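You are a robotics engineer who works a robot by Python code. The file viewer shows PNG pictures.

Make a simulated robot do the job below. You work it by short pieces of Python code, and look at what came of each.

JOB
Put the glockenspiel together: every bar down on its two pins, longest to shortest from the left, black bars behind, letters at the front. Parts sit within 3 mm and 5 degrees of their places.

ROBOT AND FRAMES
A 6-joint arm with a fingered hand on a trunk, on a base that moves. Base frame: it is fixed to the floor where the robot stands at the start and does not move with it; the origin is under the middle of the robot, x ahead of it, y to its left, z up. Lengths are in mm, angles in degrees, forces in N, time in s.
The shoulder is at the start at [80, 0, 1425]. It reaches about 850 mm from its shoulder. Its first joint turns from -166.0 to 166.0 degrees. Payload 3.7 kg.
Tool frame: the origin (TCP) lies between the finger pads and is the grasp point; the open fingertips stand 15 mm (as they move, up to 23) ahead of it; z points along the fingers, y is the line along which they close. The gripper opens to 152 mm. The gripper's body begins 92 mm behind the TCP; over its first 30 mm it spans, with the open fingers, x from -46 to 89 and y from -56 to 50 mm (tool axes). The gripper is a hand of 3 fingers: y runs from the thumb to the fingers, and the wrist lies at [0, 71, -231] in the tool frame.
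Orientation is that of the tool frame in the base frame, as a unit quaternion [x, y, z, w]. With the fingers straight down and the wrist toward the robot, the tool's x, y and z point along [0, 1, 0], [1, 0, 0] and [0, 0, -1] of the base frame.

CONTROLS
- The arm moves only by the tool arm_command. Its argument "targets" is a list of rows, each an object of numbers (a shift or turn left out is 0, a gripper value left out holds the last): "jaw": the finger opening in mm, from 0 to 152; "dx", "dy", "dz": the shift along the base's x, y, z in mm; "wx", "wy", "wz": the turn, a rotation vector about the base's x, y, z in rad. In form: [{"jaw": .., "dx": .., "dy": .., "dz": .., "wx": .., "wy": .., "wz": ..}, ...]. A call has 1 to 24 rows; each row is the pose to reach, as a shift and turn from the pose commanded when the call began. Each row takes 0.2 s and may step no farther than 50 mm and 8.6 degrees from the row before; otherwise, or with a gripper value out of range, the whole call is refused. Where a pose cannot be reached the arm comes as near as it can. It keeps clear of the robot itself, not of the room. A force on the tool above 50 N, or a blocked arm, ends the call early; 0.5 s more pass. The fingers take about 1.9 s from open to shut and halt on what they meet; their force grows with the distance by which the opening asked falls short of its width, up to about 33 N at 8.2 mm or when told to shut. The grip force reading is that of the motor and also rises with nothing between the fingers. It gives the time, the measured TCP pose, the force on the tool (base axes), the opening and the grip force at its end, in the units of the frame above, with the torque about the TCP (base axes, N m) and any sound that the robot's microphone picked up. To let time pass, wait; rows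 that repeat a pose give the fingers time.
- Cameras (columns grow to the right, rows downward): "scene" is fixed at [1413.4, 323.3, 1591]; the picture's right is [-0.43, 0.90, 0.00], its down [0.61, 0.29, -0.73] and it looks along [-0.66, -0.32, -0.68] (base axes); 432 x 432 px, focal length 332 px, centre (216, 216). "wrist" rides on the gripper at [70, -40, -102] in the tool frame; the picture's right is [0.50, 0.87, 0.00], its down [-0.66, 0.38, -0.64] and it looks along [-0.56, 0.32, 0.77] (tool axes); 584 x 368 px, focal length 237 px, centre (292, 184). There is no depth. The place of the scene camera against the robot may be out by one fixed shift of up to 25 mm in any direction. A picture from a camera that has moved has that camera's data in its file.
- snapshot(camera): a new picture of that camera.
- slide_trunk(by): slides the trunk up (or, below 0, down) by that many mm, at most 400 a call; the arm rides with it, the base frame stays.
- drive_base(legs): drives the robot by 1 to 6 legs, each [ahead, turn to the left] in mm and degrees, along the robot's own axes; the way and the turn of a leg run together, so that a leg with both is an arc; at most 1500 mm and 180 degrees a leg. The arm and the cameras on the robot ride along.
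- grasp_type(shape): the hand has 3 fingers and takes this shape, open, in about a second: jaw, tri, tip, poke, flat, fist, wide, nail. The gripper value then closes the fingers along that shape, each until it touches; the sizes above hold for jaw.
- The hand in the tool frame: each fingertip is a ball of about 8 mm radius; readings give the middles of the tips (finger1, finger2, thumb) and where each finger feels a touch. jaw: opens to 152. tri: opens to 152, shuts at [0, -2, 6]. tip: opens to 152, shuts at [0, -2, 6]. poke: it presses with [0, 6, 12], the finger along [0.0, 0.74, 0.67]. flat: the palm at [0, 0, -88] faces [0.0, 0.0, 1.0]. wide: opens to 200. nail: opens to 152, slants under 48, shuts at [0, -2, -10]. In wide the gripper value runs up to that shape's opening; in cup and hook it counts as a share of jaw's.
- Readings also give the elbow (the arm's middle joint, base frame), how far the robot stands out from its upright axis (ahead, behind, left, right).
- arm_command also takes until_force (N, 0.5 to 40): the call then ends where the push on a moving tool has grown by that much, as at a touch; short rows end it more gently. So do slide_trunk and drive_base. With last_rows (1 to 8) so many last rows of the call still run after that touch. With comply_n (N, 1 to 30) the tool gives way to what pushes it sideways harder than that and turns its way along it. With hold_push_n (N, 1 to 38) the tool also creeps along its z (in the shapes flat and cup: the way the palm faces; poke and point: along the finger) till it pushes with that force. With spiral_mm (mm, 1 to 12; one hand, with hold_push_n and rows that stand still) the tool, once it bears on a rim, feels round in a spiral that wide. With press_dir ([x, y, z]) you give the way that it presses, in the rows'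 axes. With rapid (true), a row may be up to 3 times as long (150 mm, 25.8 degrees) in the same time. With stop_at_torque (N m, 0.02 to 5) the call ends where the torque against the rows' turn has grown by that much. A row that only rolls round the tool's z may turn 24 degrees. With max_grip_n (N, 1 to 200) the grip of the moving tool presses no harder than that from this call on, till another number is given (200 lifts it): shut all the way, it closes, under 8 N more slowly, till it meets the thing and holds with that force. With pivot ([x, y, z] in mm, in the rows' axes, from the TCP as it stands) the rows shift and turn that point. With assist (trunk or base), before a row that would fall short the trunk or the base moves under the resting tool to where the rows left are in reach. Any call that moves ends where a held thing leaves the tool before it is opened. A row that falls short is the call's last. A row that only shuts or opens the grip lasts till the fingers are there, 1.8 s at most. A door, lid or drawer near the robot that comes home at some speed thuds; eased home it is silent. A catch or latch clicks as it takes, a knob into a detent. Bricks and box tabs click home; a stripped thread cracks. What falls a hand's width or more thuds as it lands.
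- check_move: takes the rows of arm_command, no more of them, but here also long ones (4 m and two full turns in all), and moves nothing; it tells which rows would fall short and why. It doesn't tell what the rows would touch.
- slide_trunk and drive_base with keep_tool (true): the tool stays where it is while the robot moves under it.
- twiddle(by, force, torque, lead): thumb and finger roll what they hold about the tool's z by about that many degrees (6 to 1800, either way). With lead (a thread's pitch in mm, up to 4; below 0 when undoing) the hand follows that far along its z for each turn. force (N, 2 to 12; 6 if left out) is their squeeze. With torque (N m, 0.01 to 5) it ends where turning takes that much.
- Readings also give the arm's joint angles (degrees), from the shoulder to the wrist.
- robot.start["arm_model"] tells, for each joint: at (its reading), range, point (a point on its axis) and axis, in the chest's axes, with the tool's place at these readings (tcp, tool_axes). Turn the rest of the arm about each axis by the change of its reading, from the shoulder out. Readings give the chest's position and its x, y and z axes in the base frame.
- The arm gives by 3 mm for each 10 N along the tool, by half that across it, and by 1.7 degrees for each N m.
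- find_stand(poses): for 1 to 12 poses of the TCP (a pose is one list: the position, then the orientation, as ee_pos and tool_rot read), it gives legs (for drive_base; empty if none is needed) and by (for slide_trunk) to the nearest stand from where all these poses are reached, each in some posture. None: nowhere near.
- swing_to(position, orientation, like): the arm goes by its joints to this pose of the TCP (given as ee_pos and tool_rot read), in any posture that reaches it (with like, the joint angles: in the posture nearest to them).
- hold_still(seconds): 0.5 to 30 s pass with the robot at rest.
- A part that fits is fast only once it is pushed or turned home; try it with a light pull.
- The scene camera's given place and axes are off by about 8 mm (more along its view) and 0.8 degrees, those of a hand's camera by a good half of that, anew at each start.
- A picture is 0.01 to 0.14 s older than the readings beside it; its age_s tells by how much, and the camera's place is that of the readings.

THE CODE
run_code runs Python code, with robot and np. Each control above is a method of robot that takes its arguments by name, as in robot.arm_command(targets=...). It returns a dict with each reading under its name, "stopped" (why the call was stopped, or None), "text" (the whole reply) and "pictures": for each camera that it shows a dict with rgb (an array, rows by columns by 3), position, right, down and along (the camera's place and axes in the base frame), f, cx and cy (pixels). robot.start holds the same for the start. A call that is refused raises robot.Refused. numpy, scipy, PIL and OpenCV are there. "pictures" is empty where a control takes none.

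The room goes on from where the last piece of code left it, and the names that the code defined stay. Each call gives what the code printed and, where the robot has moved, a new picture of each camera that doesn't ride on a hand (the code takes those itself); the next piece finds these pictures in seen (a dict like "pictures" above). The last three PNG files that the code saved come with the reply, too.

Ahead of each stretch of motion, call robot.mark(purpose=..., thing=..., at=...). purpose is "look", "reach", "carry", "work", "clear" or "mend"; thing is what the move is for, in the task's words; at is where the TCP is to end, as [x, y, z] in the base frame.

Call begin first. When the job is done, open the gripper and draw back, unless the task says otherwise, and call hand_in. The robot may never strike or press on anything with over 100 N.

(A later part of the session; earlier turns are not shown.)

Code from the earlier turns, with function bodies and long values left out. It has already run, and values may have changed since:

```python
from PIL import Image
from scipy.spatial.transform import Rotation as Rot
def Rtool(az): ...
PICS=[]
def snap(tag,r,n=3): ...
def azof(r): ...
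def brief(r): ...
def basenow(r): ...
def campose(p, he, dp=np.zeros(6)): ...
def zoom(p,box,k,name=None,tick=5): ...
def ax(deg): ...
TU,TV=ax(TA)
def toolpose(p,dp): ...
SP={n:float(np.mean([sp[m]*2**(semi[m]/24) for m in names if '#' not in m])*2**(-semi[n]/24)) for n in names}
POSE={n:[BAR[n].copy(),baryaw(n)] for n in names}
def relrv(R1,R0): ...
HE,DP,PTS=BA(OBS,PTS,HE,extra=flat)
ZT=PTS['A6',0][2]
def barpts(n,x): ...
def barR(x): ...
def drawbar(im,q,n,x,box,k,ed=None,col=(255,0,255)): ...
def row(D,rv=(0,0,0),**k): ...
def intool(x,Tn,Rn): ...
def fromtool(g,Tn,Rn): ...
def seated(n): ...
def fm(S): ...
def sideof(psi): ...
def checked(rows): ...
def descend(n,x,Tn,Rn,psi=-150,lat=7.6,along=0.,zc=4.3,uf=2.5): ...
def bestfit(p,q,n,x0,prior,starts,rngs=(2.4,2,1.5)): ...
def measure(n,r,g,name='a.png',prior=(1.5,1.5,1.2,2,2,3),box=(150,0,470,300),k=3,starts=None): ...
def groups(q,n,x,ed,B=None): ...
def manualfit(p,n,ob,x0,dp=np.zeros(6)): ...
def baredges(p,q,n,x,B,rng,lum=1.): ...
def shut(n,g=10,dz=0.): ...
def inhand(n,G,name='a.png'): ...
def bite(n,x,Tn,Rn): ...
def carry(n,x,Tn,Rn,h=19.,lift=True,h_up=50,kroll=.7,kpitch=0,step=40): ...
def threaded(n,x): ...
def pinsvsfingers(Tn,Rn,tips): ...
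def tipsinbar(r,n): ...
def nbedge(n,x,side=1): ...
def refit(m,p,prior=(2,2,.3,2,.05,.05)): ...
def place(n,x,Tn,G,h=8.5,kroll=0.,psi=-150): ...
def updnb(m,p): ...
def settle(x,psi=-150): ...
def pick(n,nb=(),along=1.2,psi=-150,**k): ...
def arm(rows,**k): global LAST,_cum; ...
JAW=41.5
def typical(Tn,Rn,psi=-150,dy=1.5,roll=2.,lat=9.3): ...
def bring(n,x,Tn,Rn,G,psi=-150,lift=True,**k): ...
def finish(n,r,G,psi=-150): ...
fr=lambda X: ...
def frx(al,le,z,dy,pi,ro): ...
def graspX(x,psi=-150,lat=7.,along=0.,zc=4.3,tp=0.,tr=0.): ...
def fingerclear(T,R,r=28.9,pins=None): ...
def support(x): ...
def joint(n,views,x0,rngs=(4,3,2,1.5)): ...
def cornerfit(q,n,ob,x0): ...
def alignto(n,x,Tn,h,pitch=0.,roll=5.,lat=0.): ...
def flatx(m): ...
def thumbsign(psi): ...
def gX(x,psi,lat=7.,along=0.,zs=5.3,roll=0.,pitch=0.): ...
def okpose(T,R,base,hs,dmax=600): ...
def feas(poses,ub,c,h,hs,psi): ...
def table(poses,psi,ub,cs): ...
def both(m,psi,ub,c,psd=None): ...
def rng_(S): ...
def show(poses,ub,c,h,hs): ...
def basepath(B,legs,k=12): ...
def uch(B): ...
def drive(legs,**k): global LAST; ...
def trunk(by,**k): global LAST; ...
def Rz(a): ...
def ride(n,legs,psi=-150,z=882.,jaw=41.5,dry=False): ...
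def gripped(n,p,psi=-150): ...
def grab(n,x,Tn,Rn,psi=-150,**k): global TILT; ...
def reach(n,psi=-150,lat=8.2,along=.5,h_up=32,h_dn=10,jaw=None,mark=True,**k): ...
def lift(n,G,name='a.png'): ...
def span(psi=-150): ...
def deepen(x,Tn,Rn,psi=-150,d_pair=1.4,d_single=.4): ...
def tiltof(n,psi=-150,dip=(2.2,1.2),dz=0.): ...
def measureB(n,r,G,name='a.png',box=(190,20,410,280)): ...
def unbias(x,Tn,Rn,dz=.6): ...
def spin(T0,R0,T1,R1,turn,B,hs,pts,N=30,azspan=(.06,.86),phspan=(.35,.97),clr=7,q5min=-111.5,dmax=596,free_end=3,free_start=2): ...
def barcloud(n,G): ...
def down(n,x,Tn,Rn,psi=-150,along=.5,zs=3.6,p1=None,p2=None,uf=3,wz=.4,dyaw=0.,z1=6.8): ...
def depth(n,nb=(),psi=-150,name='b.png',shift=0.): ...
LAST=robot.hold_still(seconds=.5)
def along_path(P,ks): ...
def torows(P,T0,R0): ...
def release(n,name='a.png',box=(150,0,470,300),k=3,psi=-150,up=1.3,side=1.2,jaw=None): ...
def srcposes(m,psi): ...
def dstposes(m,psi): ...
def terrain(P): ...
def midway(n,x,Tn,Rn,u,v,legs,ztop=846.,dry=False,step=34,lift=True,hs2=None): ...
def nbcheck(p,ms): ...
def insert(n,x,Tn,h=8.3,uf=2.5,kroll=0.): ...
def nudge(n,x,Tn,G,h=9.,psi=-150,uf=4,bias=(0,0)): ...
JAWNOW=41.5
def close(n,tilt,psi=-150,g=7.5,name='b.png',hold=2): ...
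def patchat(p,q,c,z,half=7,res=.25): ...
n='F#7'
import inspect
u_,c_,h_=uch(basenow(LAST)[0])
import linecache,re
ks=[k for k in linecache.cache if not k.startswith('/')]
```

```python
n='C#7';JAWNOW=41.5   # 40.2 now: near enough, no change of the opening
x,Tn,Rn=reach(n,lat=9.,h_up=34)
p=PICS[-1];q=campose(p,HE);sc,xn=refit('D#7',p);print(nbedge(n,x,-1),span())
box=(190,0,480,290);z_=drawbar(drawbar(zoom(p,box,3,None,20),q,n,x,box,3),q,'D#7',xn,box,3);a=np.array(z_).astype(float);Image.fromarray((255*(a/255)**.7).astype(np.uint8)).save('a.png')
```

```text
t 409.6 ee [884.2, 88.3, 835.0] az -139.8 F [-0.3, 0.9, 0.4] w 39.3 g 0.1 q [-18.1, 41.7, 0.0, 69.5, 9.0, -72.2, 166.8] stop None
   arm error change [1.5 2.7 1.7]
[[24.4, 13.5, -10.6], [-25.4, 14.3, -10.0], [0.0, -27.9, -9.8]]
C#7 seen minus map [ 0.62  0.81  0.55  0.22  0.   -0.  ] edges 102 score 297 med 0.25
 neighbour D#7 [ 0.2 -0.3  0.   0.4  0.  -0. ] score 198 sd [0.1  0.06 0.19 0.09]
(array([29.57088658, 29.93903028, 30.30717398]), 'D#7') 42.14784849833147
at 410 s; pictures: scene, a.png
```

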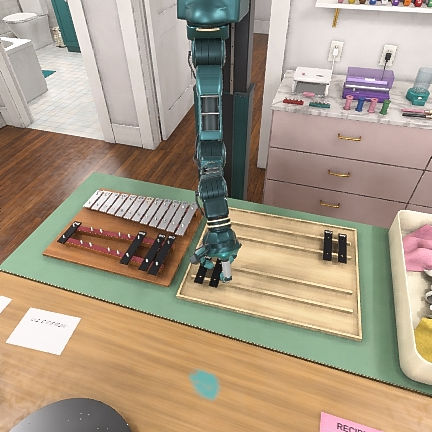

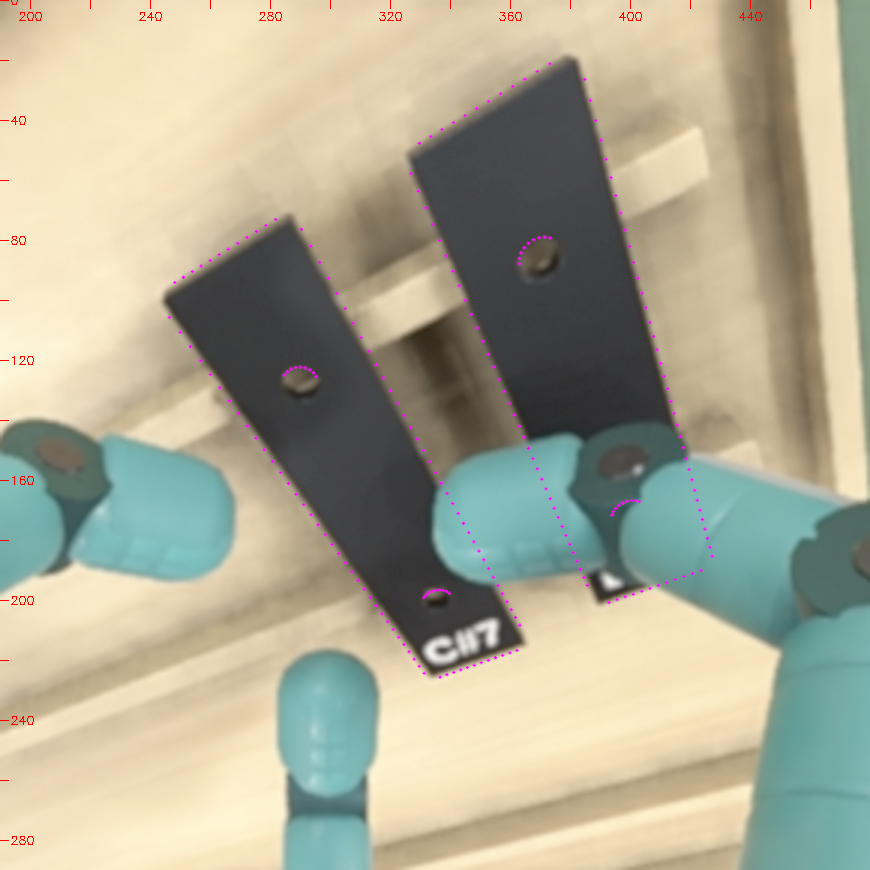

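```python
POSE['D#7']=[np.r_[xn[:2],ZT],xn[3]]
x=unbias(x,Tn,Rn,x[2]-ZT);sp_=span()
r=down(n,x,Tn,Rn,along=.3,p1=sp_-20.5,p2=sp_-17.3,zs=3.4,wz=0,uf=3.5,dyaw=.3)
x,Tn,Rn=depth(n,shift=1.5)
```

```text
edge 60.0 pair 21.6 24.8 single -20.5 -17.3 other edge 30.4
t 411.2 ee [881.8, 86.6, 817.5] az -139.29 F [0.1, 0.7, 1.1] w 39.4 g 0.1 q [-18.1, 40.4, 0.0, 68.0, 9.5, -69.4, 165.7] stop None
   arm error change [-0.4 -1.5  0.1]
descend [ -2.   -0.2 -17.6] [0.  0.  0.6]
tips [[-0.3, -18.7, 4.0], [-25.7, 24.1, 3.1], [23.5, 23.3, 3.0]] touch [[-0.8, -31.1, -1.4], None, None]
  C#7 moved [ 0.4 -0.   0.8  0.   0.  -0. ] score 262 z sd 0.23 bias -0.65 ball height 2.5
  tips [[-0.2, -18.2, 3.3], [-25.6, 24.5, 2.5], [23.6, 23.8, 2.4]]
at 411 s; pictures: scene, b.png
```

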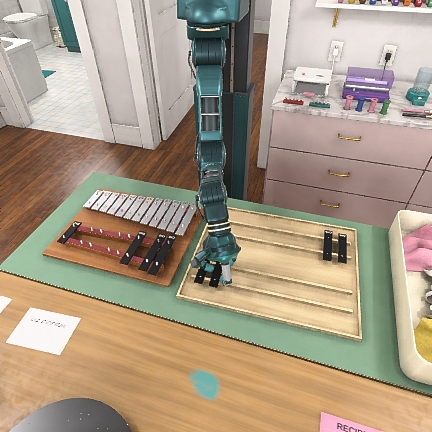

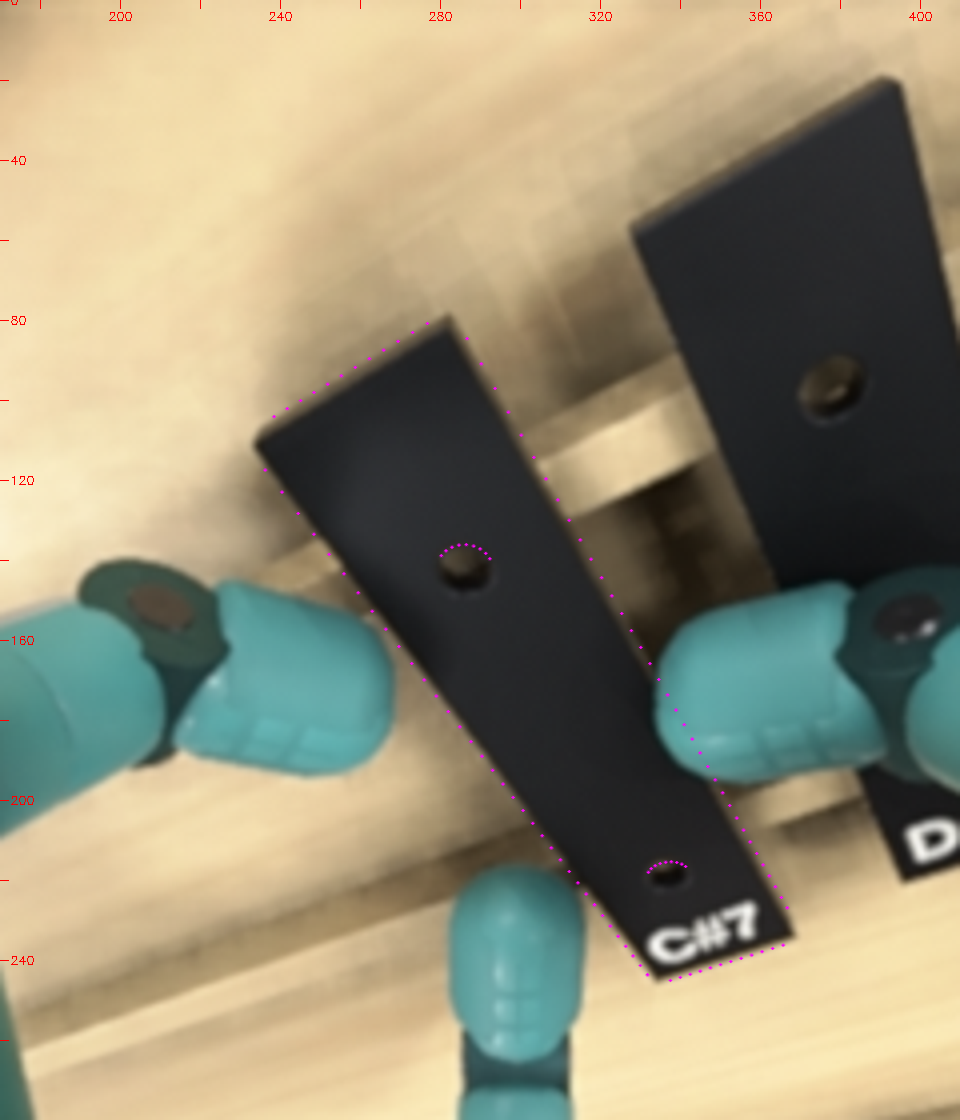

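```python
x,Tn,Rn,G=close(n,tiltof(n,dip=(1.4,1.2),dz=-.3),hold=3)
```

```text
t 412.5 ee [880.8, 85.5, 815.7] az -138.78 F [0.4, -0.2, 2.2] w 32.2 g 5.3 q [-18.2, 41.6, 0.0, 65.9, 9.3, -70.1, 165.2] stop None
   arm error change [-0.8 -0.8 -1.4]
tips [[-2.1, -18.1, 3.0], [-20.0, 18.9, 2.8], [18.4, 20.0, 1.9]] touch [[-2.2, -12.4, -3.7], [-17.1, 11.0, -5.3], [15.8, 13.6, -5.4]]
[[22.9, 13.8, -11.1], [-18.1, 10.3, -11.2], [0.6, -23.2, -11.1]] [[17.9, 10.9, -4.5], [-9.8, 11.7, -3.0], [4.7, -17.9, -3.6]]
gripped: moved by [-1.6 -1.1 -1.   3.5  0.2 -0.5] score 231 in tool [ 8.2  4.8 -6.4]
touch in bar axes [[-1.0, -11.4, -1.8], [-14.4, 12.8, -3.2], [18.6, 13.5, -3.2]]
at 413 s; pictures: scene, b.png
```

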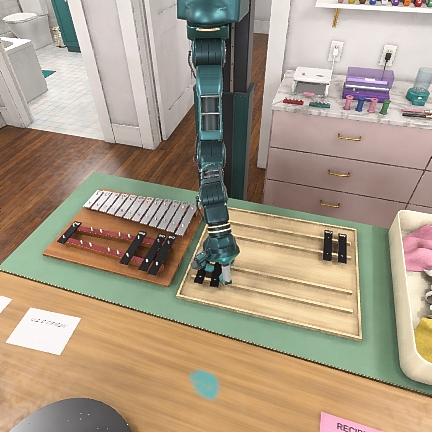

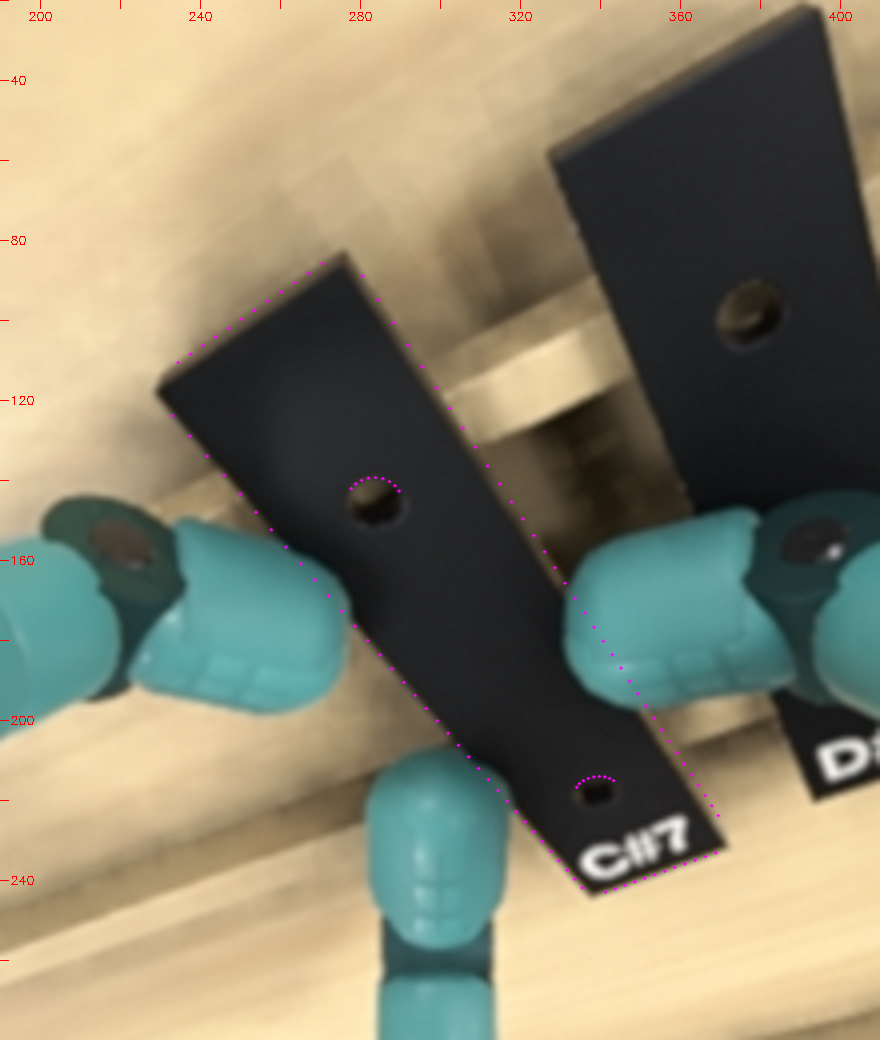

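```python
robot.mark(purpose='carry',thing='bar '+n,at=(seated(n)[:3]+[0,8,4]).round().tolist())
r=arm([row([0,0,.6]),row([0,0,2.8]),row([0,0,7.5])]);print(r['fingertips'],r.get('touch'))
x,Tn,Rn,G=inhand(n,G)
```

```text
t 413.5 ee [881.0, 84.8, 822.5] az -138.78 F [0.0, 0.4, -0.4] w 30.2 g 7.5 q [-18.0, 41.8, 0.0, 67.2, 9.3, -71.5, 165.3] stop None
   arm error change [ 0.2 -0.7 -0.7]
[[24.1, 14.8, -8.8], [-15.9, 9.6, -11.4], [-0.4, -19.8, -11.4]] [[17.6, 14.7, -2.5], [-9.3, 11.1, -4.3], [5.4, -14.1, -3.9]]
[883.7  75.2 829.2  12.8   4.2   4. ] [ 9.1  4.9 -5.4] 283 {'s+': -0.45, 'e+': -0.3, 'h+': -0.15, 's-': -0.51, 'e-': -0.42, 'h-': -0.39}
touch in bar axes [[-4.4, -12.4, -2.0], [-14.1, 13.0, -3.0], [15.0, 12.2, -1.8]]
at 414 s; pictures: scene, a.png
```

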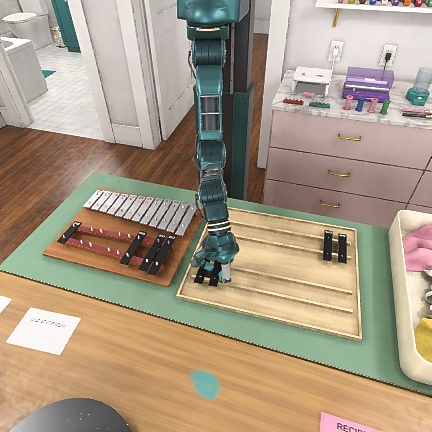

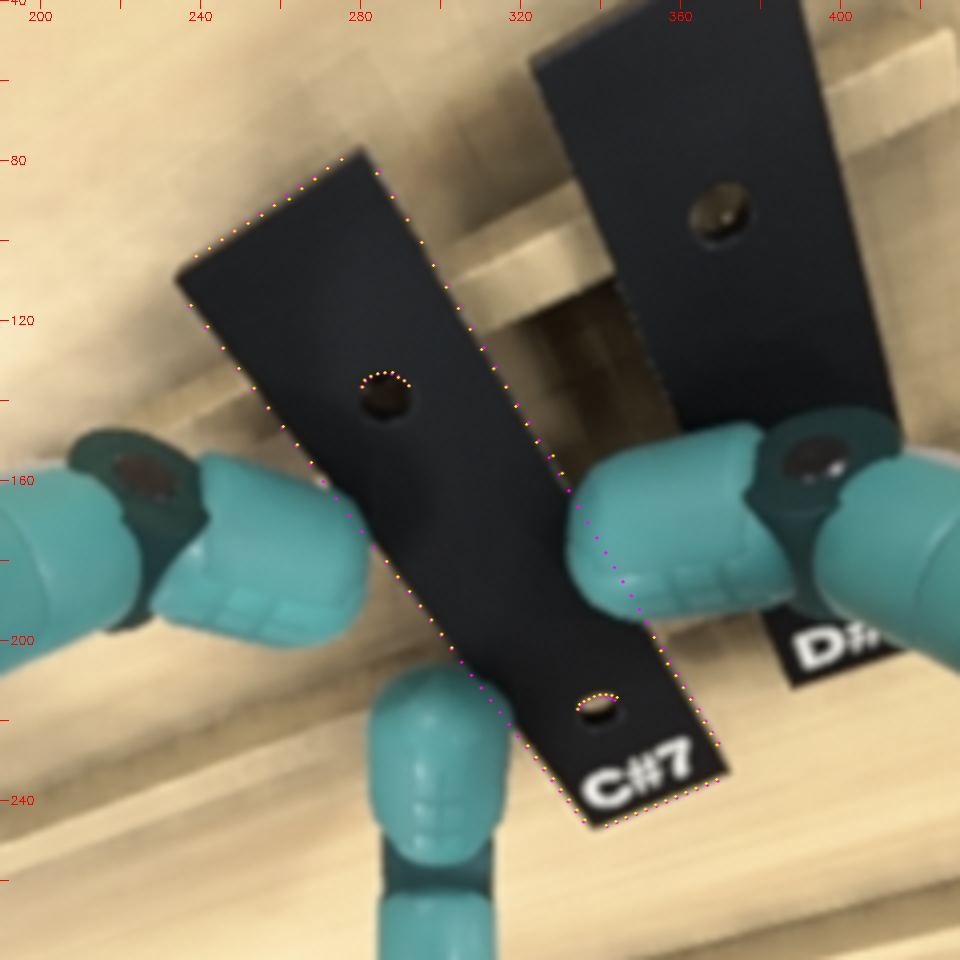

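```python
def holdinfo(p,m,G0):
    q=campose(p,HE);T_,R_=toolpose(p,np.zeros(6));x0=fromtool(G0,T_,R_)
    sc,xx,ed,sd=bestfit(p,q,m,x0,(2,2,2,3,4,5),[(da,0,dz,0) for da in(-1.5,0,1.5) for dz in(-1.5,0,1.5)],(3,2.4,1.5));g=intool(xx,T_,R_)
    print(p['tag'],'G',g[0].round(1),'normal in tool',np.degrees(g[1][:2,2]).round(1),'sc',round(sc),'bias',sd[6].round(2),'tips in bar',[(barR(xx).T@(T_+R_@t-xx[:3])).round(1).tolist() for t in p['tips']]);return xx
for i in [108,113,114,115,116,150,151,152,153,158]:
    p=PICS[i];m=p['tag'].replace('lift','').lstrip('m');holdinfo(p,m,G)
p=snap('lift'+n,LAST,6);xx=holdinfo(p,n,G);print(xx.round(1))
print(np.abs(p['rgb'].astype(float)-PICS[158]['rgb']).mean())
```

```text
liftF#6 G [ 9.9  4.6 -6.4] normal in tool [ 5.5 -2.1] sc 99 bias -0.29 tips in bar [[-1.8, -12.4, 3.6], [-10.7, 18.6, 5.6], [18.9, 20.1, 5.2]]
liftF#6 G [ 9.5  5.5 -6.2] normal in tool [6.3 1.6] sc 284 bias -0.61 tips in bar [[-0.7, -17.0, 4.7], [-15.3, 21.6, 1.9], [17.9, 21.0, 4.1]]
liftF#6 G [ 9.7  5.3 -6.1] normal in tool [6.7 1.2] sc 319 bias -0.47 tips in bar [[-1.0, -16.9, 4.8], [-15.5, 21.7, 1.8], [17.6, 21.1, 4.3]]
liftF#6 G [10.2  5.4 -6.3] normal in tool [7.6 1.1] sc 314 bias -0.57 tips in bar [[-1.3, -16.4, 4.8], [-15.7, 22.2, 1.1], [17.5, 21.6, 4.0]]
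mF#6 G [10.   4.6 -8. ] normal in tool [-1.8 -4.9] sc 229 bias -0.5 tips in bar [[-1.8, -17.4, -0.3], [-16.0, 19.8, 3.5], [17.0, 19.9, 6.4]]
liftF#7 G [ 8.2  6.7 -6.2] normal in tool [4.7 2.2] sc 274 bias -0.36 tips in bar [[0.5, -16.0, 5.2], [-13.8, 21.1, 4.3], [19.6, 20.1, 3.7]]
liftF#7 G [ 8.5  6.3 -5.9] normal in tool [5.4 2.5] sc 278 bias -0.36 tips in bar [[0.2, -15.8, 4.6], [-14.2, 21.2, 4.3], [19.2, 20.2, 3.7]]
mF#7 G [ 8.9  6.  -6.6] normal in tool [5.3 1.9] sc 248 bias -0.54 tips in bar [[0.3, -17.1, 3.6], [-14.6, 21.4, 3.7], [18.8, 20.2, 3.4]]
mF#7 G [ 8.5  5.9 -6. ] normal in tool [4.9 1.6] sc 230 bias -0.34 tips in bar [[0.5, -17.5, 4.1], [-14.5, 21.0, 4.5], [18.9, 19.9, 4.2]]
liftC#7 G [ 9.1  4.9 -5.4] normal in tool [ 5.9 -0.2] sc 283 bias -0.42 tips in bar [[-1.8, -17.5, 4.9], [-16.3, 20.2, 3.4], [16.9, 20.6, 5.1]]
liftC#7 G [ 9.1  4.9 -5.3] normal in tool [ 5.9 -0.2] sc 285 bias -0.42 tips in bar [[-1.8, -17.5, 5.0], [-16.3, 20.2, 3.4], [16.9, 20.6, 5.1]]
[883.7  75.2 829.1  12.8   4.2   4.1]
8.686467019058963
at 414 s; pictures: none, as the robot has not moved
```

```python
for i,p in enumerate(PICS[:147]):
    t=p['tag']
    if t.startswith('lift') or (t.startswith('m') and t[1:] in SP) or t.startswith('gripD#6'):
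        m=t.replace('lift','').replace('grip','').lstrip('m')
        try:
            print(i,end=' ');holdinfo(p,m,G)
        except Exception as e: print(t,'err',e)
```

```text
10 liftB6 G [10.7  2.3 -9. ] normal in tool [9.6 4.3] sc 110 bias 0.44 tips in bar [[-4.2, -17.8, -12.0], [-18.0, 16.2, -15.3], [13.0, 16.1, -16.8]]
16 lift2B6 err '2B6'
25 mB6 G [ 7.5  5.8 -5.6] normal in tool [5.2 2.1] sc 282 bias 0.35 tips in bar [[0.5, -15.7, 5.6], [-17.0, 21.1, 4.2], [21.1, 21.0, 3.7]]
26 mB6 G [ 7.5  5.7 -5.1] normal in tool [6.2 2. ] sc 306 bias 0.43 tips in bar [[0.3, -15.6, 6.3], [-17.1, 21.2, 4.2], [21.0, 21.1, 4.2]]
30 mC#6 G [ 8.9  5.  -4.8] normal in tool [6.2 1.6] sc 294 bias -0.61 tips in bar [[-0.0, -16.0, 5.6], [-17.0, 20.5, 4.6], [18.0, 21.3, 4.7]]
31 mC#6 G [ 8.9  5.2 -5.5] normal in tool [5.7 1.5] sc 280 bias -0.73 tips in bar [[0.2, -16.0, 4.8], [-16.8, 20.5, 4.2], [18.1, 21.3, 4.2]]
35 liftE7 G [10.6  2.1 -3.4] normal in tool [5.8 1.2] sc 180 bias 0.45 tips in bar [[-3.2, -15.1, 6.9], [-18.9, 21.2, 5.3], [15.5, 21.2, 7.2]]
36 mE7 G [ 9.1  3.3 -1.7] normal in tool [ -7.2 -10.1] sc 162 bias 0.48 tips in bar [[-3.9, -16.4, 4.3], [-18.5, 18.3, 10.2], [15.3, 16.0, 15.4]]
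44 liftE7 G [10.4  5.  -5.3] normal in tool [12.1  1.8] sc 254 bias -0.05 tips in bar [[-2.0, -15.0, 7.0], [-15.6, 21.0, 1.2], [15.4, 22.0, 4.8]]
45 mE7 G [10.5  5.2 -5.7] normal in tool [11.1  0.6] sc 297 bias 0.1 tips in bar [[-1.9, -15.1, 6.2], [-15.3, 21.2, 1.3], [15.5, 21.9, 5.1]]
46 mE7 G [10.9  5.1 -5.7] normal in tool [12.7  0.7] sc 315 bias 0.09 tips in bar [[-2.3, -14.6, 6.5], [-15.7, 21.5, 1.7], [14.7, 21.9, 3.6]]
47 mE7 G [10.9  5.  -5.6] normal in tool [13.6  1.1] sc 309 bias 0.13 tips in bar [[-1.8, -15.1, 5.8], [-15.8, 21.6, 1.3], [14.6, 21.9, 3.3]]
48 mE7 G [11.   5.  -5.6] normal in tool [13.2  0.9] sc 299 bias 0.1 tips in bar [[-1.9, -15.0, 5.7], [-15.9, 21.6, 1.5], [14.6, 22.0, 3.4]]
55 mA6 G [ 8.2  6.5 -4.8] normal in tool [5.1 1.2] sc 275 bias 0.36 tips in bar [[1.7, -16.0, 6.0], [-15.4, 21.3, 4.2], [20.0, 20.6, 5.6]]
56 mA6 G [ 8.4  6.4 -4.6] normal in tool [5.2 1. ] sc 306 bias 0.3 tips in bar [[1.5, -15.9, 6.2], [-15.6, 21.4, 4.3], [19.8, 20.7, 5.8]]
60 mD7 G [ 9.3  5.4 -5.1] normal in tool [7.4 1.2] sc 285 bias 0.38 tips in bar [[0.1, -14.8, 6.8], [-15.1, 21.1, 4.4], [18.0, 22.0, 4.7]]
61 mD7 G [ 9.4  5.2 -5.7] normal in tool [8.  1.5] sc 291 bias 0.11 tips in bar [[-0.0, -14.9, 6.3], [-15.2, 21.1, 3.6], [17.9, 22.0, 3.8]]
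65 mF6 G [ 9.9  3.7 -5.3] normal in tool [5.6 0. ] sc 291 bias 0.41 tips in bar [[-2.2, -14.9, 4.9], [-19.5, 21.1, 2.8], [16.8, 20.7, 5.7]]
66 mF6 G [ 9.8  3.5 -5.3] normal in tool [7.3 0.3] sc 305 bias 0.27 tips in bar [[-2.4, -15.0, 5.3], [-19.5, 21.0, 2.0], [16.6, 20.6, 5.2]]
70 liftG6 G [ 8.2  6.7 -4.1] normal in tool [5.9 2.5] sc 288 bias 0.42 tips in bar [[1.1, -16.1, 6.0], [-14.9, 21.2, 5.1], [20.4, 21.1, 4.8]]
71 mG6 G [ 8.   6.4 -4.5] normal in tool [6.1 2.2] sc 276 bias 0.44 tips in bar [[0.8, -16.5, 5.7], [-15.1, 20.8, 4.7], [21.0, 21.5, 4.7]]
72 mG6 G [ 8.6  6.2 -4.9] normal in tool [7.4 3.2] sc 329 bias 0.26 tips in bar [[0.4, -15.9, 5.7], [-15.5, 21.3, 3.7], [20.7, 22.0, 3.5]]
76 mE6 G [ 8.3  5.1 -5.8] normal in tool [3.6 1.8] sc 310 bias 0.4 tips in bar [[0.7, -16.7, 5.0], [-17.1, 21.1, 3.6], [20.1, 20.8, 4.7]]
77 mE6 G [ 8.3  5.2 -5.6] normal in tool [5.1 1.8] sc 307 bias 0.25 tips in bar [[0.7, -16.5, 5.6], [-17.1, 21.3, 3.1], [20.2, 21.0, 4.7]]
80 gripD#6 G [ 7.2  6.4 -9.1] normal in tool [-7.1 -4.5] sc 214 bias -0.82 tips in bar [[1.2, -15.7, -2.2], [-16.9, 21.2, 4.3], [23.6, 20.4, 4.6]]
81 liftD#6 G [ 7.2  6.4 -5.4] normal in tool [4.  1.4] sc 267 bias -0.75 tips in bar [[2.2, -17.2, 4.4], [-15.7, 20.7, 3.9], [20.9, 20.9, 5.8]]
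85 gripD#6b err 'D#6b'
86 liftD#6b err 'D#6b'
87 mD#6 G [  9.8   6.  -12.6] normal in tool [-5.7 -1.6] sc 137 bias -1.46 tips in bar [[-0.3, -15.0, -5.0], [-16.4, 21.8, 1.9], [19.1, 21.5, 0.7]]
88 mD#6 G [ 5.5 12.1 -6.2] normal in tool [6.8 7.1] sc 200 bias -0.66 tips in bar [[7.4, -15.6, 5.2], [-9.6, 22.0, 3.3], [25.3, 21.2, 1.3]]
94 mC7 G [ 8.5  5.7 -5.1] normal in tool [6.1 2.5] sc 256 bias 0.4 tips in bar [[0.8, -16.1, 6.1], [-16.3, 20.7, 4.2], [18.8, 21.3, 5.3]]
95 mC7 G [ 8.8  5.5 -5.2] normal in tool [6.1 3.1] sc 297 bias 0.3 tips in bar [[0.4, -15.9, 6.0], [-16.3, 20.5, 3.4], [20.1, 21.4, 4.4]]
96 mC7 G [ 8.9  5.8 -5.7] normal in tool [8.4 2.1] sc 305 bias 0.18 tips in bar [[0.5, -15.5, 6.0], [-16.9, 20.9, 2.4], [19.4, 21.3, 4.2]]
97 mC7 G [ 8.7  5.5 -5.4] normal in tool [5.7 2.3] sc 279 bias 0.29 tips in bar [[0.3, -16.0, 5.7], [-16.1, 21.4, 2.7], [19.1, 21.2, 4.0]]
101 liftC6 G [ 9.1  3.7 -5.7] normal in tool [4.  3.7] sc 327 bias 0.43 tips in bar [[-1.2, -16.4, 4.3], [-17.8, 20.5, 3.1], [19.4, 21.2, 3.1]]
102 mC6 G [ 9.5  3.7 -6.5] normal in tool [3.7 1.7] sc 265 bias 0.13 tips in bar [[-1.4, -16.3, 3.1], [-18.0, 19.9, 2.7], [19.3, 21.2, 3.6]]
103 mC6 G [ 9.2  3.8 -6. ] normal in tool [5. 2.] sc 304 bias 0.35 tips in bar [[-1.3, -16.3, 4.1], [-17.7, 19.8, 2.7], [19.6, 21.1, 3.8]]
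108 liftF#6 G [ 9.9  4.6 -6.4] normal in tool [ 5.5 -2.1] sc 99 bias -0.29 tips in bar [[-1.8, -12.4, 3.6], [-10.7, 18.6, 5.6], [18.9, 20.1, 5.2]]
113 liftF#6 G [ 9.5  5.5 -6.2] normal in tool [6.3 1.6] sc 284 bias -0.61 tips in bar [[-0.7, -17.0, 4.7], [-15.3, 21.6, 1.9], [17.9, 21.0, 4.1]]
114 liftF#6 G [ 9.7  5.3 -6.1] normal in tool [6.7 1.2] sc 319 bias -0.47 tips in bar [[-1.0, -16.9, 4.8], [-15.5, 21.7, 1.8], [17.6, 21.1, 4.3]]
115 liftF#6 G [10.2  5.4 -6.3] normal in tool [7.6 1.1] sc 314 bias -0.57 tips in bar [[-1.3, -16.4, 4.8], [-15.7, 22.2, 1.1], [17.5, 21.6, 4.0]]
116 mF#6 G [10.   4.6 -8. ] normal in tool [-1.8 -4.9] sc 229 bias -0.5 tips in bar [[-1.8, -17.4, -0.3], [-16.0, 19.8, 3.5], [17.0, 19.9, 6.4]]
117 mF#6 G [ 9.8  4.8 -5.7] normal in tool [ 2.1 -2.8] sc 205 bias -0.32 tips in bar [[-1.7, -17.5, 3.3], [-15.9, 20.0, 4.3], [17.1, 20.3, 7.2]]
124 liftD6 G [ 8.9  4.5 -5.2] normal in tool [14.4  3.2] sc 149 bias 0.46 tips in bar [[-1.3, -18.5, 8.5], [-13.0, 17.5, 0.5], [11.4, 17.4, 1.8]]
125 liftD6 G [10.4  5.9 -6.3] normal in tool [5.2 4.4] sc 192 bias 0.47 tips in bar [[-0.6, -17.6, 4.7], [-12.0, 20.0, 3.7], [12.4, 18.6, 1.6]]
126 mD6 G [ 8.9  4.9 -6.6] normal in tool [-9.4 -7.5] sc 146 bias 0.44 tips in bar [[-0.3, -19.9, -1.9], [-13.1, 15.9, 8.4], [11.8, 15.9, 10.1]]
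127 mD6 G [10.1  5.2 -8. ] normal in tool [7.7 0.5] sc 192 bias 0.42 tips in bar [[-1.2, -18.4, 3.1], [-12.8, 19.2, 1.0], [12.1, 18.9, 3.2]]
132 liftF7 G [ 9.6  5.9 -5.8] normal in tool [4.8 3.1] sc 240 bias -0.22 tips in bar [[0.3, -16.5, 4.9], [-14.3, 21.3, 3.8], [18.3, 21.3, 4.4]]
133 liftF7 G [ 9.7  6.1 -5.6] normal in tool [6.4 2.9] sc 257 bias -0.22 tips in bar [[0.3, -16.2, 5.4], [-14.1, 21.6, 3.2], [18.5, 21.4, 4.3]]
134 mF7 G [ 9.5  6.1 -4.4] normal in tool [5.7 1.7] sc 285 bias 0.38 tips in bar [[0.2, -16.4, 6.3], [-13.9, 21.6, 4.6], [18.7, 21.1, 6.2]]
135 mF7 G [ 9.3  5.9 -3.9] normal in tool [6.9 1.8] sc 278 bias 0.38 tips in bar [[0.1, -16.4, 7.1], [-14.2, 21.5, 4.6], [18.4, 21.2, 6.5]]
136 mF7 G [ 9.4  5.9 -4.3] normal in tool [7.  2.2] sc 257 bias 0.41 tips in bar [[0.0, -16.4, 6.9], [-14.1, 21.6, 4.3], [18.5, 21.2, 5.9]]
142 liftG7 G [ 9.4  4.6 -6.7] normal in tool [4.8 3.1] sc 265 bias -0.22 tips in bar [[-1.1, -15.9, 5.0], [-17.1, 20.6, 2.6], [18.0, 20.2, 2.0]]
143 liftG7 G [ 9.5  4.7 -6.4] normal in tool [5.  2.6] sc 267 bias -0.1 tips in bar [[-0.7, -15.8, 4.1], [-17.1, 20.8, 2.8], [18.1, 21.6, 3.8]]
144 mG7 G [ 8.9  5.5 -4.8] normal in tool [6.2 3.1] sc 236 bias 0.43 tips in bar [[0.3, -15.8, 6.1], [-16.2, 20.8, 3.9], [19.0, 21.6, 5.0]]
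145 mG7 G [ 9.6  4.6 -6.3] normal in tool [6.7 3.3] sc 274 bias 0.2 tips in bar [[-0.8, -15.7, 4.6], [-17.9, 21.0, 3.7], [18.0, 21.7, 3.3]]
at 414 s; pictures: none, as the robot has not moved
```

```python
r=robot.hold_still(seconds=1.0);LAST=r;brief(r);print(r['fingertips'],r.get('touch'))
p=snap('lift'+n,r,6);xx=holdinfo(p,n,G);print(xx.round(1))
```

```text
t 414.5 ee [881.1, 85.0, 822.6] az -138.78 F [-0.7, 0.1, -0.7] w 29.1 g 7.0 q [-18.0, 41.8, 0.0, 67.2, 9.3, -71.5, 165.3] stop None
[[23.0, 12.8, -9.5], [-16.8, 9.3, -11.2], [-0.4, -19.8, -11.4]] [[16.4, 14.9, -1.9], [-9.3, 11.1, -3.1], None]
liftC#7 G [10.1  3.4 -9.2] normal in tool [-0.2  1.4] sc 166 bias -0.1 tips in bar [[-3.2, -15.6, 0.5], [-16.5, 22.1, 2.3], [16.8, 19.2, 1.7]]
[885.6  75.7 833.   16.7  -0.1  -0.5]
at 415 s; pictures: scene
```

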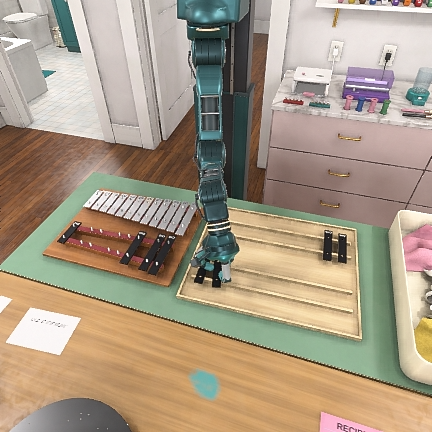

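```python
box=(190,40,430,280);a=np.array(zoom(p,box,4,None,20)).astype(float);Image.fromarray((255*(a/255)**.7).astype(np.uint8)).save('a.png')
q=campose(p,HE);Tn,Rn=toolpose(p,np.zeros(6))
for i in range(109,115):
    k='code%d'%(i+41)
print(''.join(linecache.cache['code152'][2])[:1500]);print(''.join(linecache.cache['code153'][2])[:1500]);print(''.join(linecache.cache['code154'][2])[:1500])
```

```text
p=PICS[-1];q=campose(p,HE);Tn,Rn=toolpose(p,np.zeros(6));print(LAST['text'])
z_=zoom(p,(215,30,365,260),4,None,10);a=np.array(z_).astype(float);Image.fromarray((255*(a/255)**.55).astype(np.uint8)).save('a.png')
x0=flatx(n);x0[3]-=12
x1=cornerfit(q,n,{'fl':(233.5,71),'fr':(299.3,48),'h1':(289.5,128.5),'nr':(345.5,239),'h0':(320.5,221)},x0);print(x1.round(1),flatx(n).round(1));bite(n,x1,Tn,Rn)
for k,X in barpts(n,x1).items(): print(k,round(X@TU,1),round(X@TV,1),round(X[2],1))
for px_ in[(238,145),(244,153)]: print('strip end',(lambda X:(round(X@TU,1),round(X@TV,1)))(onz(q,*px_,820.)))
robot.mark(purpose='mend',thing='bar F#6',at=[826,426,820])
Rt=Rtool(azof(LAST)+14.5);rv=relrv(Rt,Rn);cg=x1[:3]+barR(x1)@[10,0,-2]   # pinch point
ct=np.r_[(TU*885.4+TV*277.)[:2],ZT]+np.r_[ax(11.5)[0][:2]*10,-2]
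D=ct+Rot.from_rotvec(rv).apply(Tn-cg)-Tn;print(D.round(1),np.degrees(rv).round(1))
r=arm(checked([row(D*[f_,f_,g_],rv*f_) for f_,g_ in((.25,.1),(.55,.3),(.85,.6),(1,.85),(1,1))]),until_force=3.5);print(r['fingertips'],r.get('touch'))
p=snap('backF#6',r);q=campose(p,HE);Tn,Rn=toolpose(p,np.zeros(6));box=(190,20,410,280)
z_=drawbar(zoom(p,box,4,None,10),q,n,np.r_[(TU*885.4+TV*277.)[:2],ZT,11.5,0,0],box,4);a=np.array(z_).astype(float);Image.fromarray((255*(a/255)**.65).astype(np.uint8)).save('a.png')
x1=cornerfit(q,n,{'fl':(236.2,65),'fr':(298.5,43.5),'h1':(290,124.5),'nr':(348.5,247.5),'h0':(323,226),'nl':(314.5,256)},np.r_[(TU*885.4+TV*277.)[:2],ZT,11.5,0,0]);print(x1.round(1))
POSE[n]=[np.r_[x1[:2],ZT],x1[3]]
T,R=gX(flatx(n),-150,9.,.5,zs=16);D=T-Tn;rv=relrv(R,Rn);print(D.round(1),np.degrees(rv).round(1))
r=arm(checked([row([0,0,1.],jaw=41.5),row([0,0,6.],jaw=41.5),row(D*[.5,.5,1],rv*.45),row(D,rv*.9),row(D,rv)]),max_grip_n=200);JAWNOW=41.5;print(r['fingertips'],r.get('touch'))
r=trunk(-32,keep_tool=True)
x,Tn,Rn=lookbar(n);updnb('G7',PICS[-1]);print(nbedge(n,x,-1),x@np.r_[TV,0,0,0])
at 415 s; pictures: a.png
```

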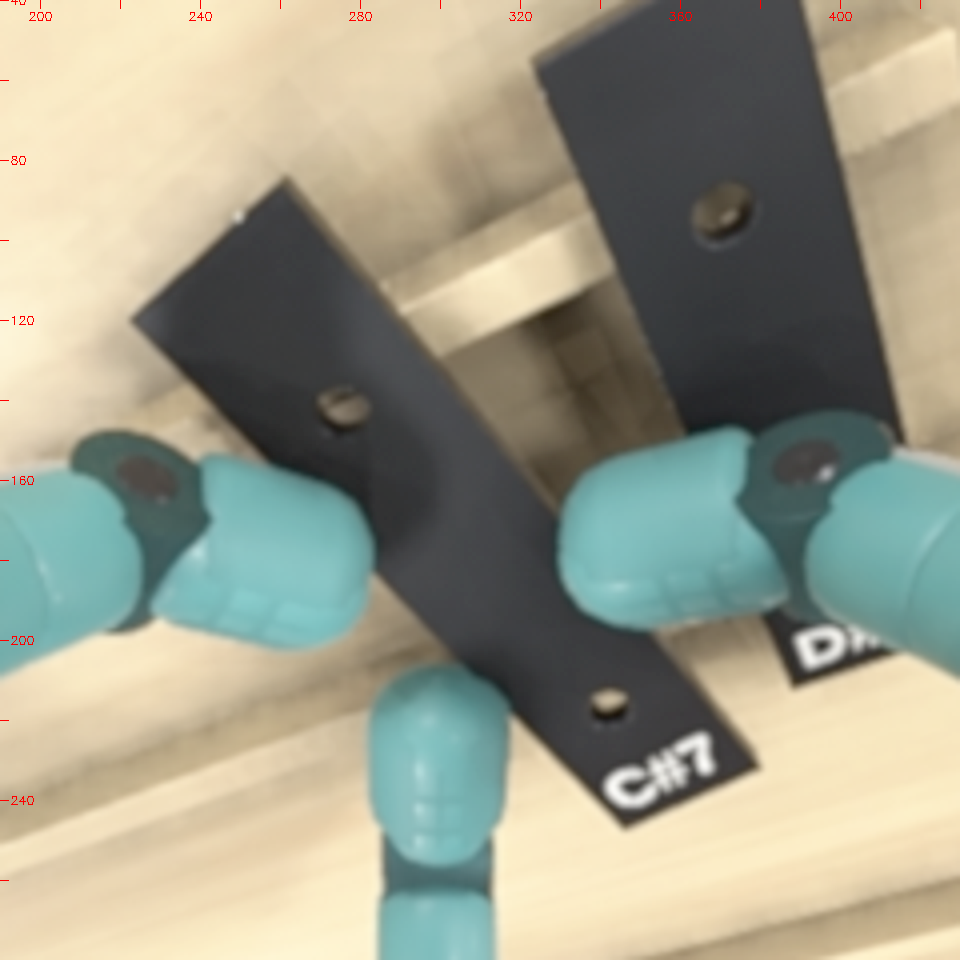

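```python
ob={'fl':(223,120),'fr':(261.75,84.25),'h1':(276,142),'h0':(342.25,216),'nr':(380.25,232.25),'nl':(346.25,247)}
ob={k:(v[0]-.4,v[1]-.4) for k,v in ob.items()}
x0=flatx(n);x0[3]+=8;x0[2]+=3
x1=cornerfit(q,n,ob,x0);print(x1.round(1),flatx(n).round(1));bite(n,x1,Tn,Rn)
for k,X in barpts(n,x1).items(): print(k,round(X@TU,1),round(X@TV,1),round(X[2],1))
print('D#7',[(k,round(X@TU,1),round(X@TV,1)) for k,X in barpts('D#7',flatx('D#7')).items()])
print('tips',[(barR(x1).T@(Tn+Rn@t-x1[:3])).round(1).tolist() for t in LAST['fingertips']],[round((Tn+Rn@t)[2],1) for t in LAST['fingertips']])
print(np.degrees(relrv(Rtool(azof(LAST)),Rn)).round(1))
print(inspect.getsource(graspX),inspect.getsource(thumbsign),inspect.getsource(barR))
```

```text
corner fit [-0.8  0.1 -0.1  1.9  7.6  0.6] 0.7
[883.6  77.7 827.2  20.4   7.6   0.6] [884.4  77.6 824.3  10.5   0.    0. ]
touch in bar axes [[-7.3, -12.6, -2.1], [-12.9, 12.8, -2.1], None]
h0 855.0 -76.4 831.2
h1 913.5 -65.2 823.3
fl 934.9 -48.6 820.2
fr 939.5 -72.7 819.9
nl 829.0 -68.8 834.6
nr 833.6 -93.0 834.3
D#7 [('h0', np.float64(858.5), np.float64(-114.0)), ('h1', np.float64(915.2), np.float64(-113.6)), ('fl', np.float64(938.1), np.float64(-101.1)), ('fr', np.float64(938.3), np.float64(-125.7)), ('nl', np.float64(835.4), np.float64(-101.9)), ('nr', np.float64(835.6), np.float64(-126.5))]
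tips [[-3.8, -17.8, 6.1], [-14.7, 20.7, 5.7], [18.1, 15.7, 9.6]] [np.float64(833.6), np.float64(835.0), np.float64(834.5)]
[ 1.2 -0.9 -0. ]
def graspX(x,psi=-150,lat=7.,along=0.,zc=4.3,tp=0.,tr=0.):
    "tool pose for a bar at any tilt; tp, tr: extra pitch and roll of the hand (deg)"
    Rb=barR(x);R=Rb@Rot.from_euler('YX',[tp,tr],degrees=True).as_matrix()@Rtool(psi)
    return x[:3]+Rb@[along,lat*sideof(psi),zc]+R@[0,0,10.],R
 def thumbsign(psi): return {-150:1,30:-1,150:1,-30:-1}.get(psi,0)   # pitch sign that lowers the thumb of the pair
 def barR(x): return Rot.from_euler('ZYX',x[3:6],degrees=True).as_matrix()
at 415 s; pictures: none, as the robot has not moved
```

```python
robot.mark(purpose='mend',thing='bar C#7',at=[881,90,819])
Rt=Rtool(azof(LAST)-8.5);rv=relrv(Rt,Rn);cg=x1[:3]+barR(x1)@[-10,0,-2]   # pinch point
ctr=np.r_[(TU*886.+TV*-66.)[:2],ZT];ct=ctr+np.r_[ax(11.5)[0][:2]*-10,-1.2]
D=ct+Rot.from_rotvec(rv).apply(Tn-cg)-Tn;print(D.round(1),np.degrees(rv).round(1))
r=arm(checked([row(D*[f_,f_,g_],rv*f_) for f_,g_ in((.25,.05),(.55,.2),(.85,.5),(1,.85),(1,1))]),until_force=3.5);print(r['fingertips'],r.get('touch'))
p=snap('backC#7',r);q=campose(p,HE);Tn,Rn=toolpose(p,np.zeros(6));box=(190,40,430,280)
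z_=drawbar(zoom(p,box,4,None,20),q,n,np.r_[ctr,11.5,0,0],box,4);a=np.array(z_).astype(float);Image.fromarray((255*(a/255)**.7).astype(np.uint8)).save('a.png')
```

```text
[ 2.3  5.4 -3.1] [ 1.1 -1.  -8.5]
would fall short: row 5 (row 5: joint 6 at its end (1 is at the shoulder); short by 3.0 mm and 2.0 degrees; no clear posture reaches the last pose from here; it does with the base 200.0 mm ahead and 0.0 to the left and the trunk moved by 150.0; it does with the tool turned by [15.0, -3.0, 0.0] degrees about the base axes; with assist the robot looks for a place from which the rows are in reach)
fingertips at the last pose, as now bent (base frame): [[884.0, 65.0, 830.0], [865.0, 100.0, 831.0], [900.0, 102.0, 832.0]] [(543, [-18, 41, 0, 67, 8, -70, 168]), (543, [-19, 41, 0, 67, 6, -70, 171]), (542, [-19, 41, 0, 67, 4, -69, 173]), (543, [-19, 41, 0, 67, 3, -68, 175]), (543, [-19, 41, 0, 67, 3, -68, 175])]
Traceback (most recent call last):
  File "code217", line 5, in <module>
    r=arm(checked([row(D*[f_,f_,g_],rv*f_) for f_,g_ in((.25,.05),(.55,.2),(.85,.5),(1,.85),(1,1))]),until_force=3.5);print(r['fingertips'],r.get('touch'))
          ~~~~~~~^^^^^^^^^^^^^^^^^^^^^^^^^^^^^^^^^^^^^^^^^^^^^^^^^^^^^^^^^^^^^^^^^^^^^^^^^^^^^^^^^^^
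  File "code58", line 9, in checked
    if not t.startswith('every'): print(t,simrows(LAST,rows));raise RuntimeError('out of reach')
                                                              ^^^^^^^^^^^^^^^^^^^^^^^^^^^^^^^^^^
RuntimeError: out of reach
at 415 s; pictures: scene
```

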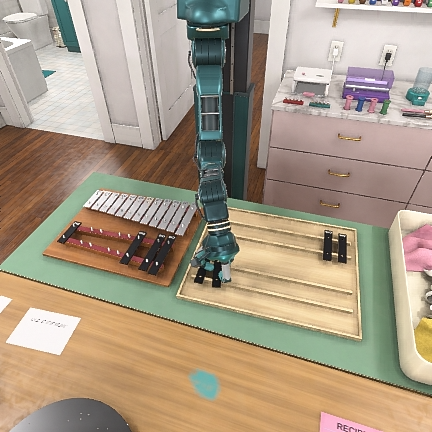

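```python
rv=np.radians([0,0,-4.8])
ct=ctr+np.r_[ax(15.6)[0][:2]*-10,-1.2]
D=ct+Rot.from_rotvec(rv).apply(Tn-cg)-Tn;print(D.round(1),np.degrees(rv).round(1))
r=arm(checked([row(D*[f_,f_,g_],rv*f_) for f_,g_ in((.3,.1),(.7,.4),(1,.85),(1,1))]),until_force=3.5);print(r['fingertips'],r.get('touch'))
p=snap('backC#7',r);q=campose(p,HE);Tn,Rn=toolpose(p,np.zeros(6));box=(190,40,430,280)
z_=drawbar(zoom(p,box,4,None,20),q,n,np.r_[ctr,15.6,0,0],box,4);a=np.array(z_).astype(float);Image.fromarray((255*(a/255)**.7).astype(np.uint8)).save('a.png')
```

```text
[ 1.8  5.2 -3.5] [ 0.   0.  -4.8]
t 418.0 ee [881.2, 86.2, 823.5] az -138.67 F [-0.5, 0.2, -1.5] w 29.0 g 7.9 q [-18.1, 41.8, 0.0, 67.1, 9.4, -71.4, 165.2] stop stopped in row 1: the held thing left the tool; the commanded pose is now the measured one
   arm error change [-1.7 -4.   4.4]
[[23.0, 12.8, -9.5], [-16.8, 9.3, -11.2], [-0.4, -19.8, -11.4]] [[16.4, 15.7, -2.6], [-10.3, 11.0, -3.6], None]
at 418 s; pictures: scene, a.png
```

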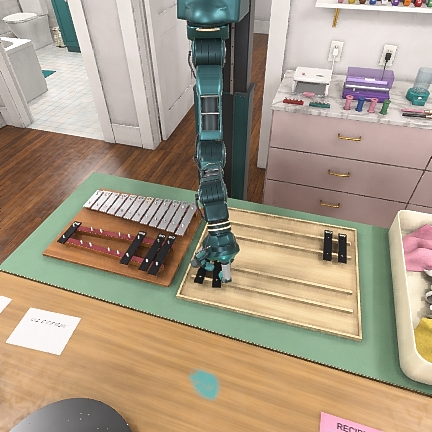

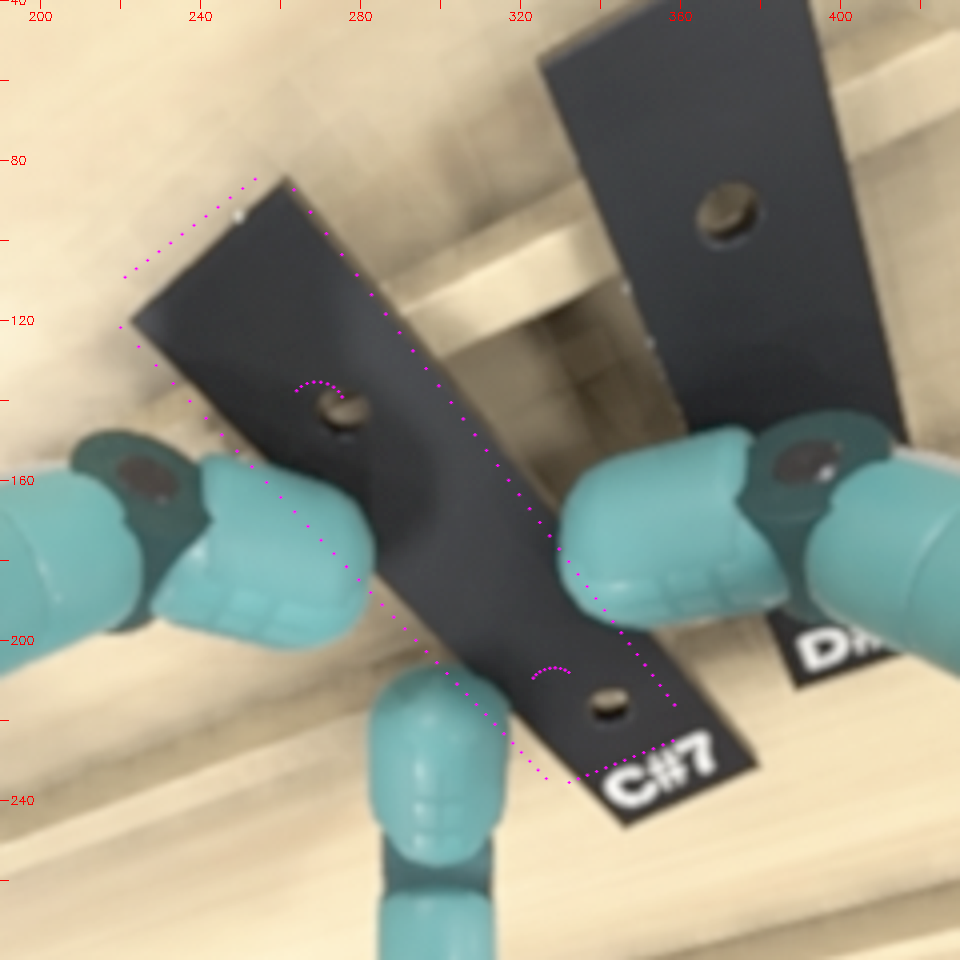

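```python
D=np.array([1.5,4.4,-3.8])
r=arm(checked([row(D*[f_,f_,g_],rv*f_) for f_,g_ in((.3,.1),(.7,.4),(1,.85),(1,1))]),until_force=3.5);print(r['fingertips'],r.get('touch'))
p=snap('backC#7',r);q=campose(p,HE);Tn,Rn=toolpose(p,np.zeros(6));box=(190,40,430,280)
z_=drawbar(zoom(p,box,4,None,20),q,n,np.r_[ctr,15.6,0,0],box,4);a=np.array(z_).astype(float);Image.fromarray((255*(a/255)**.7).astype(np.uint8)).save('a.png')
```

```text
t 421.7 ee [883.1, 89.5, 820.3] az -143.49 F [0.4, 0.5, 0.8] w 29.0 g 5.3 q [-19.0, 42.2, 0.0, 65.7, 5.7, -69.7, 170.8] stop None
   arm error change [ 0.4 -1.1  0.6]
[[23.0, 12.8, -9.5], [-16.8, 9.3, -11.2], [0.5, -21.4, -11.9]] [[16.3, 14.5, -2.4], [-10.6, 11.0, -3.2], [1.3, -19.9, -3.6]]
at 422 s; pictures: scene, a.png
```

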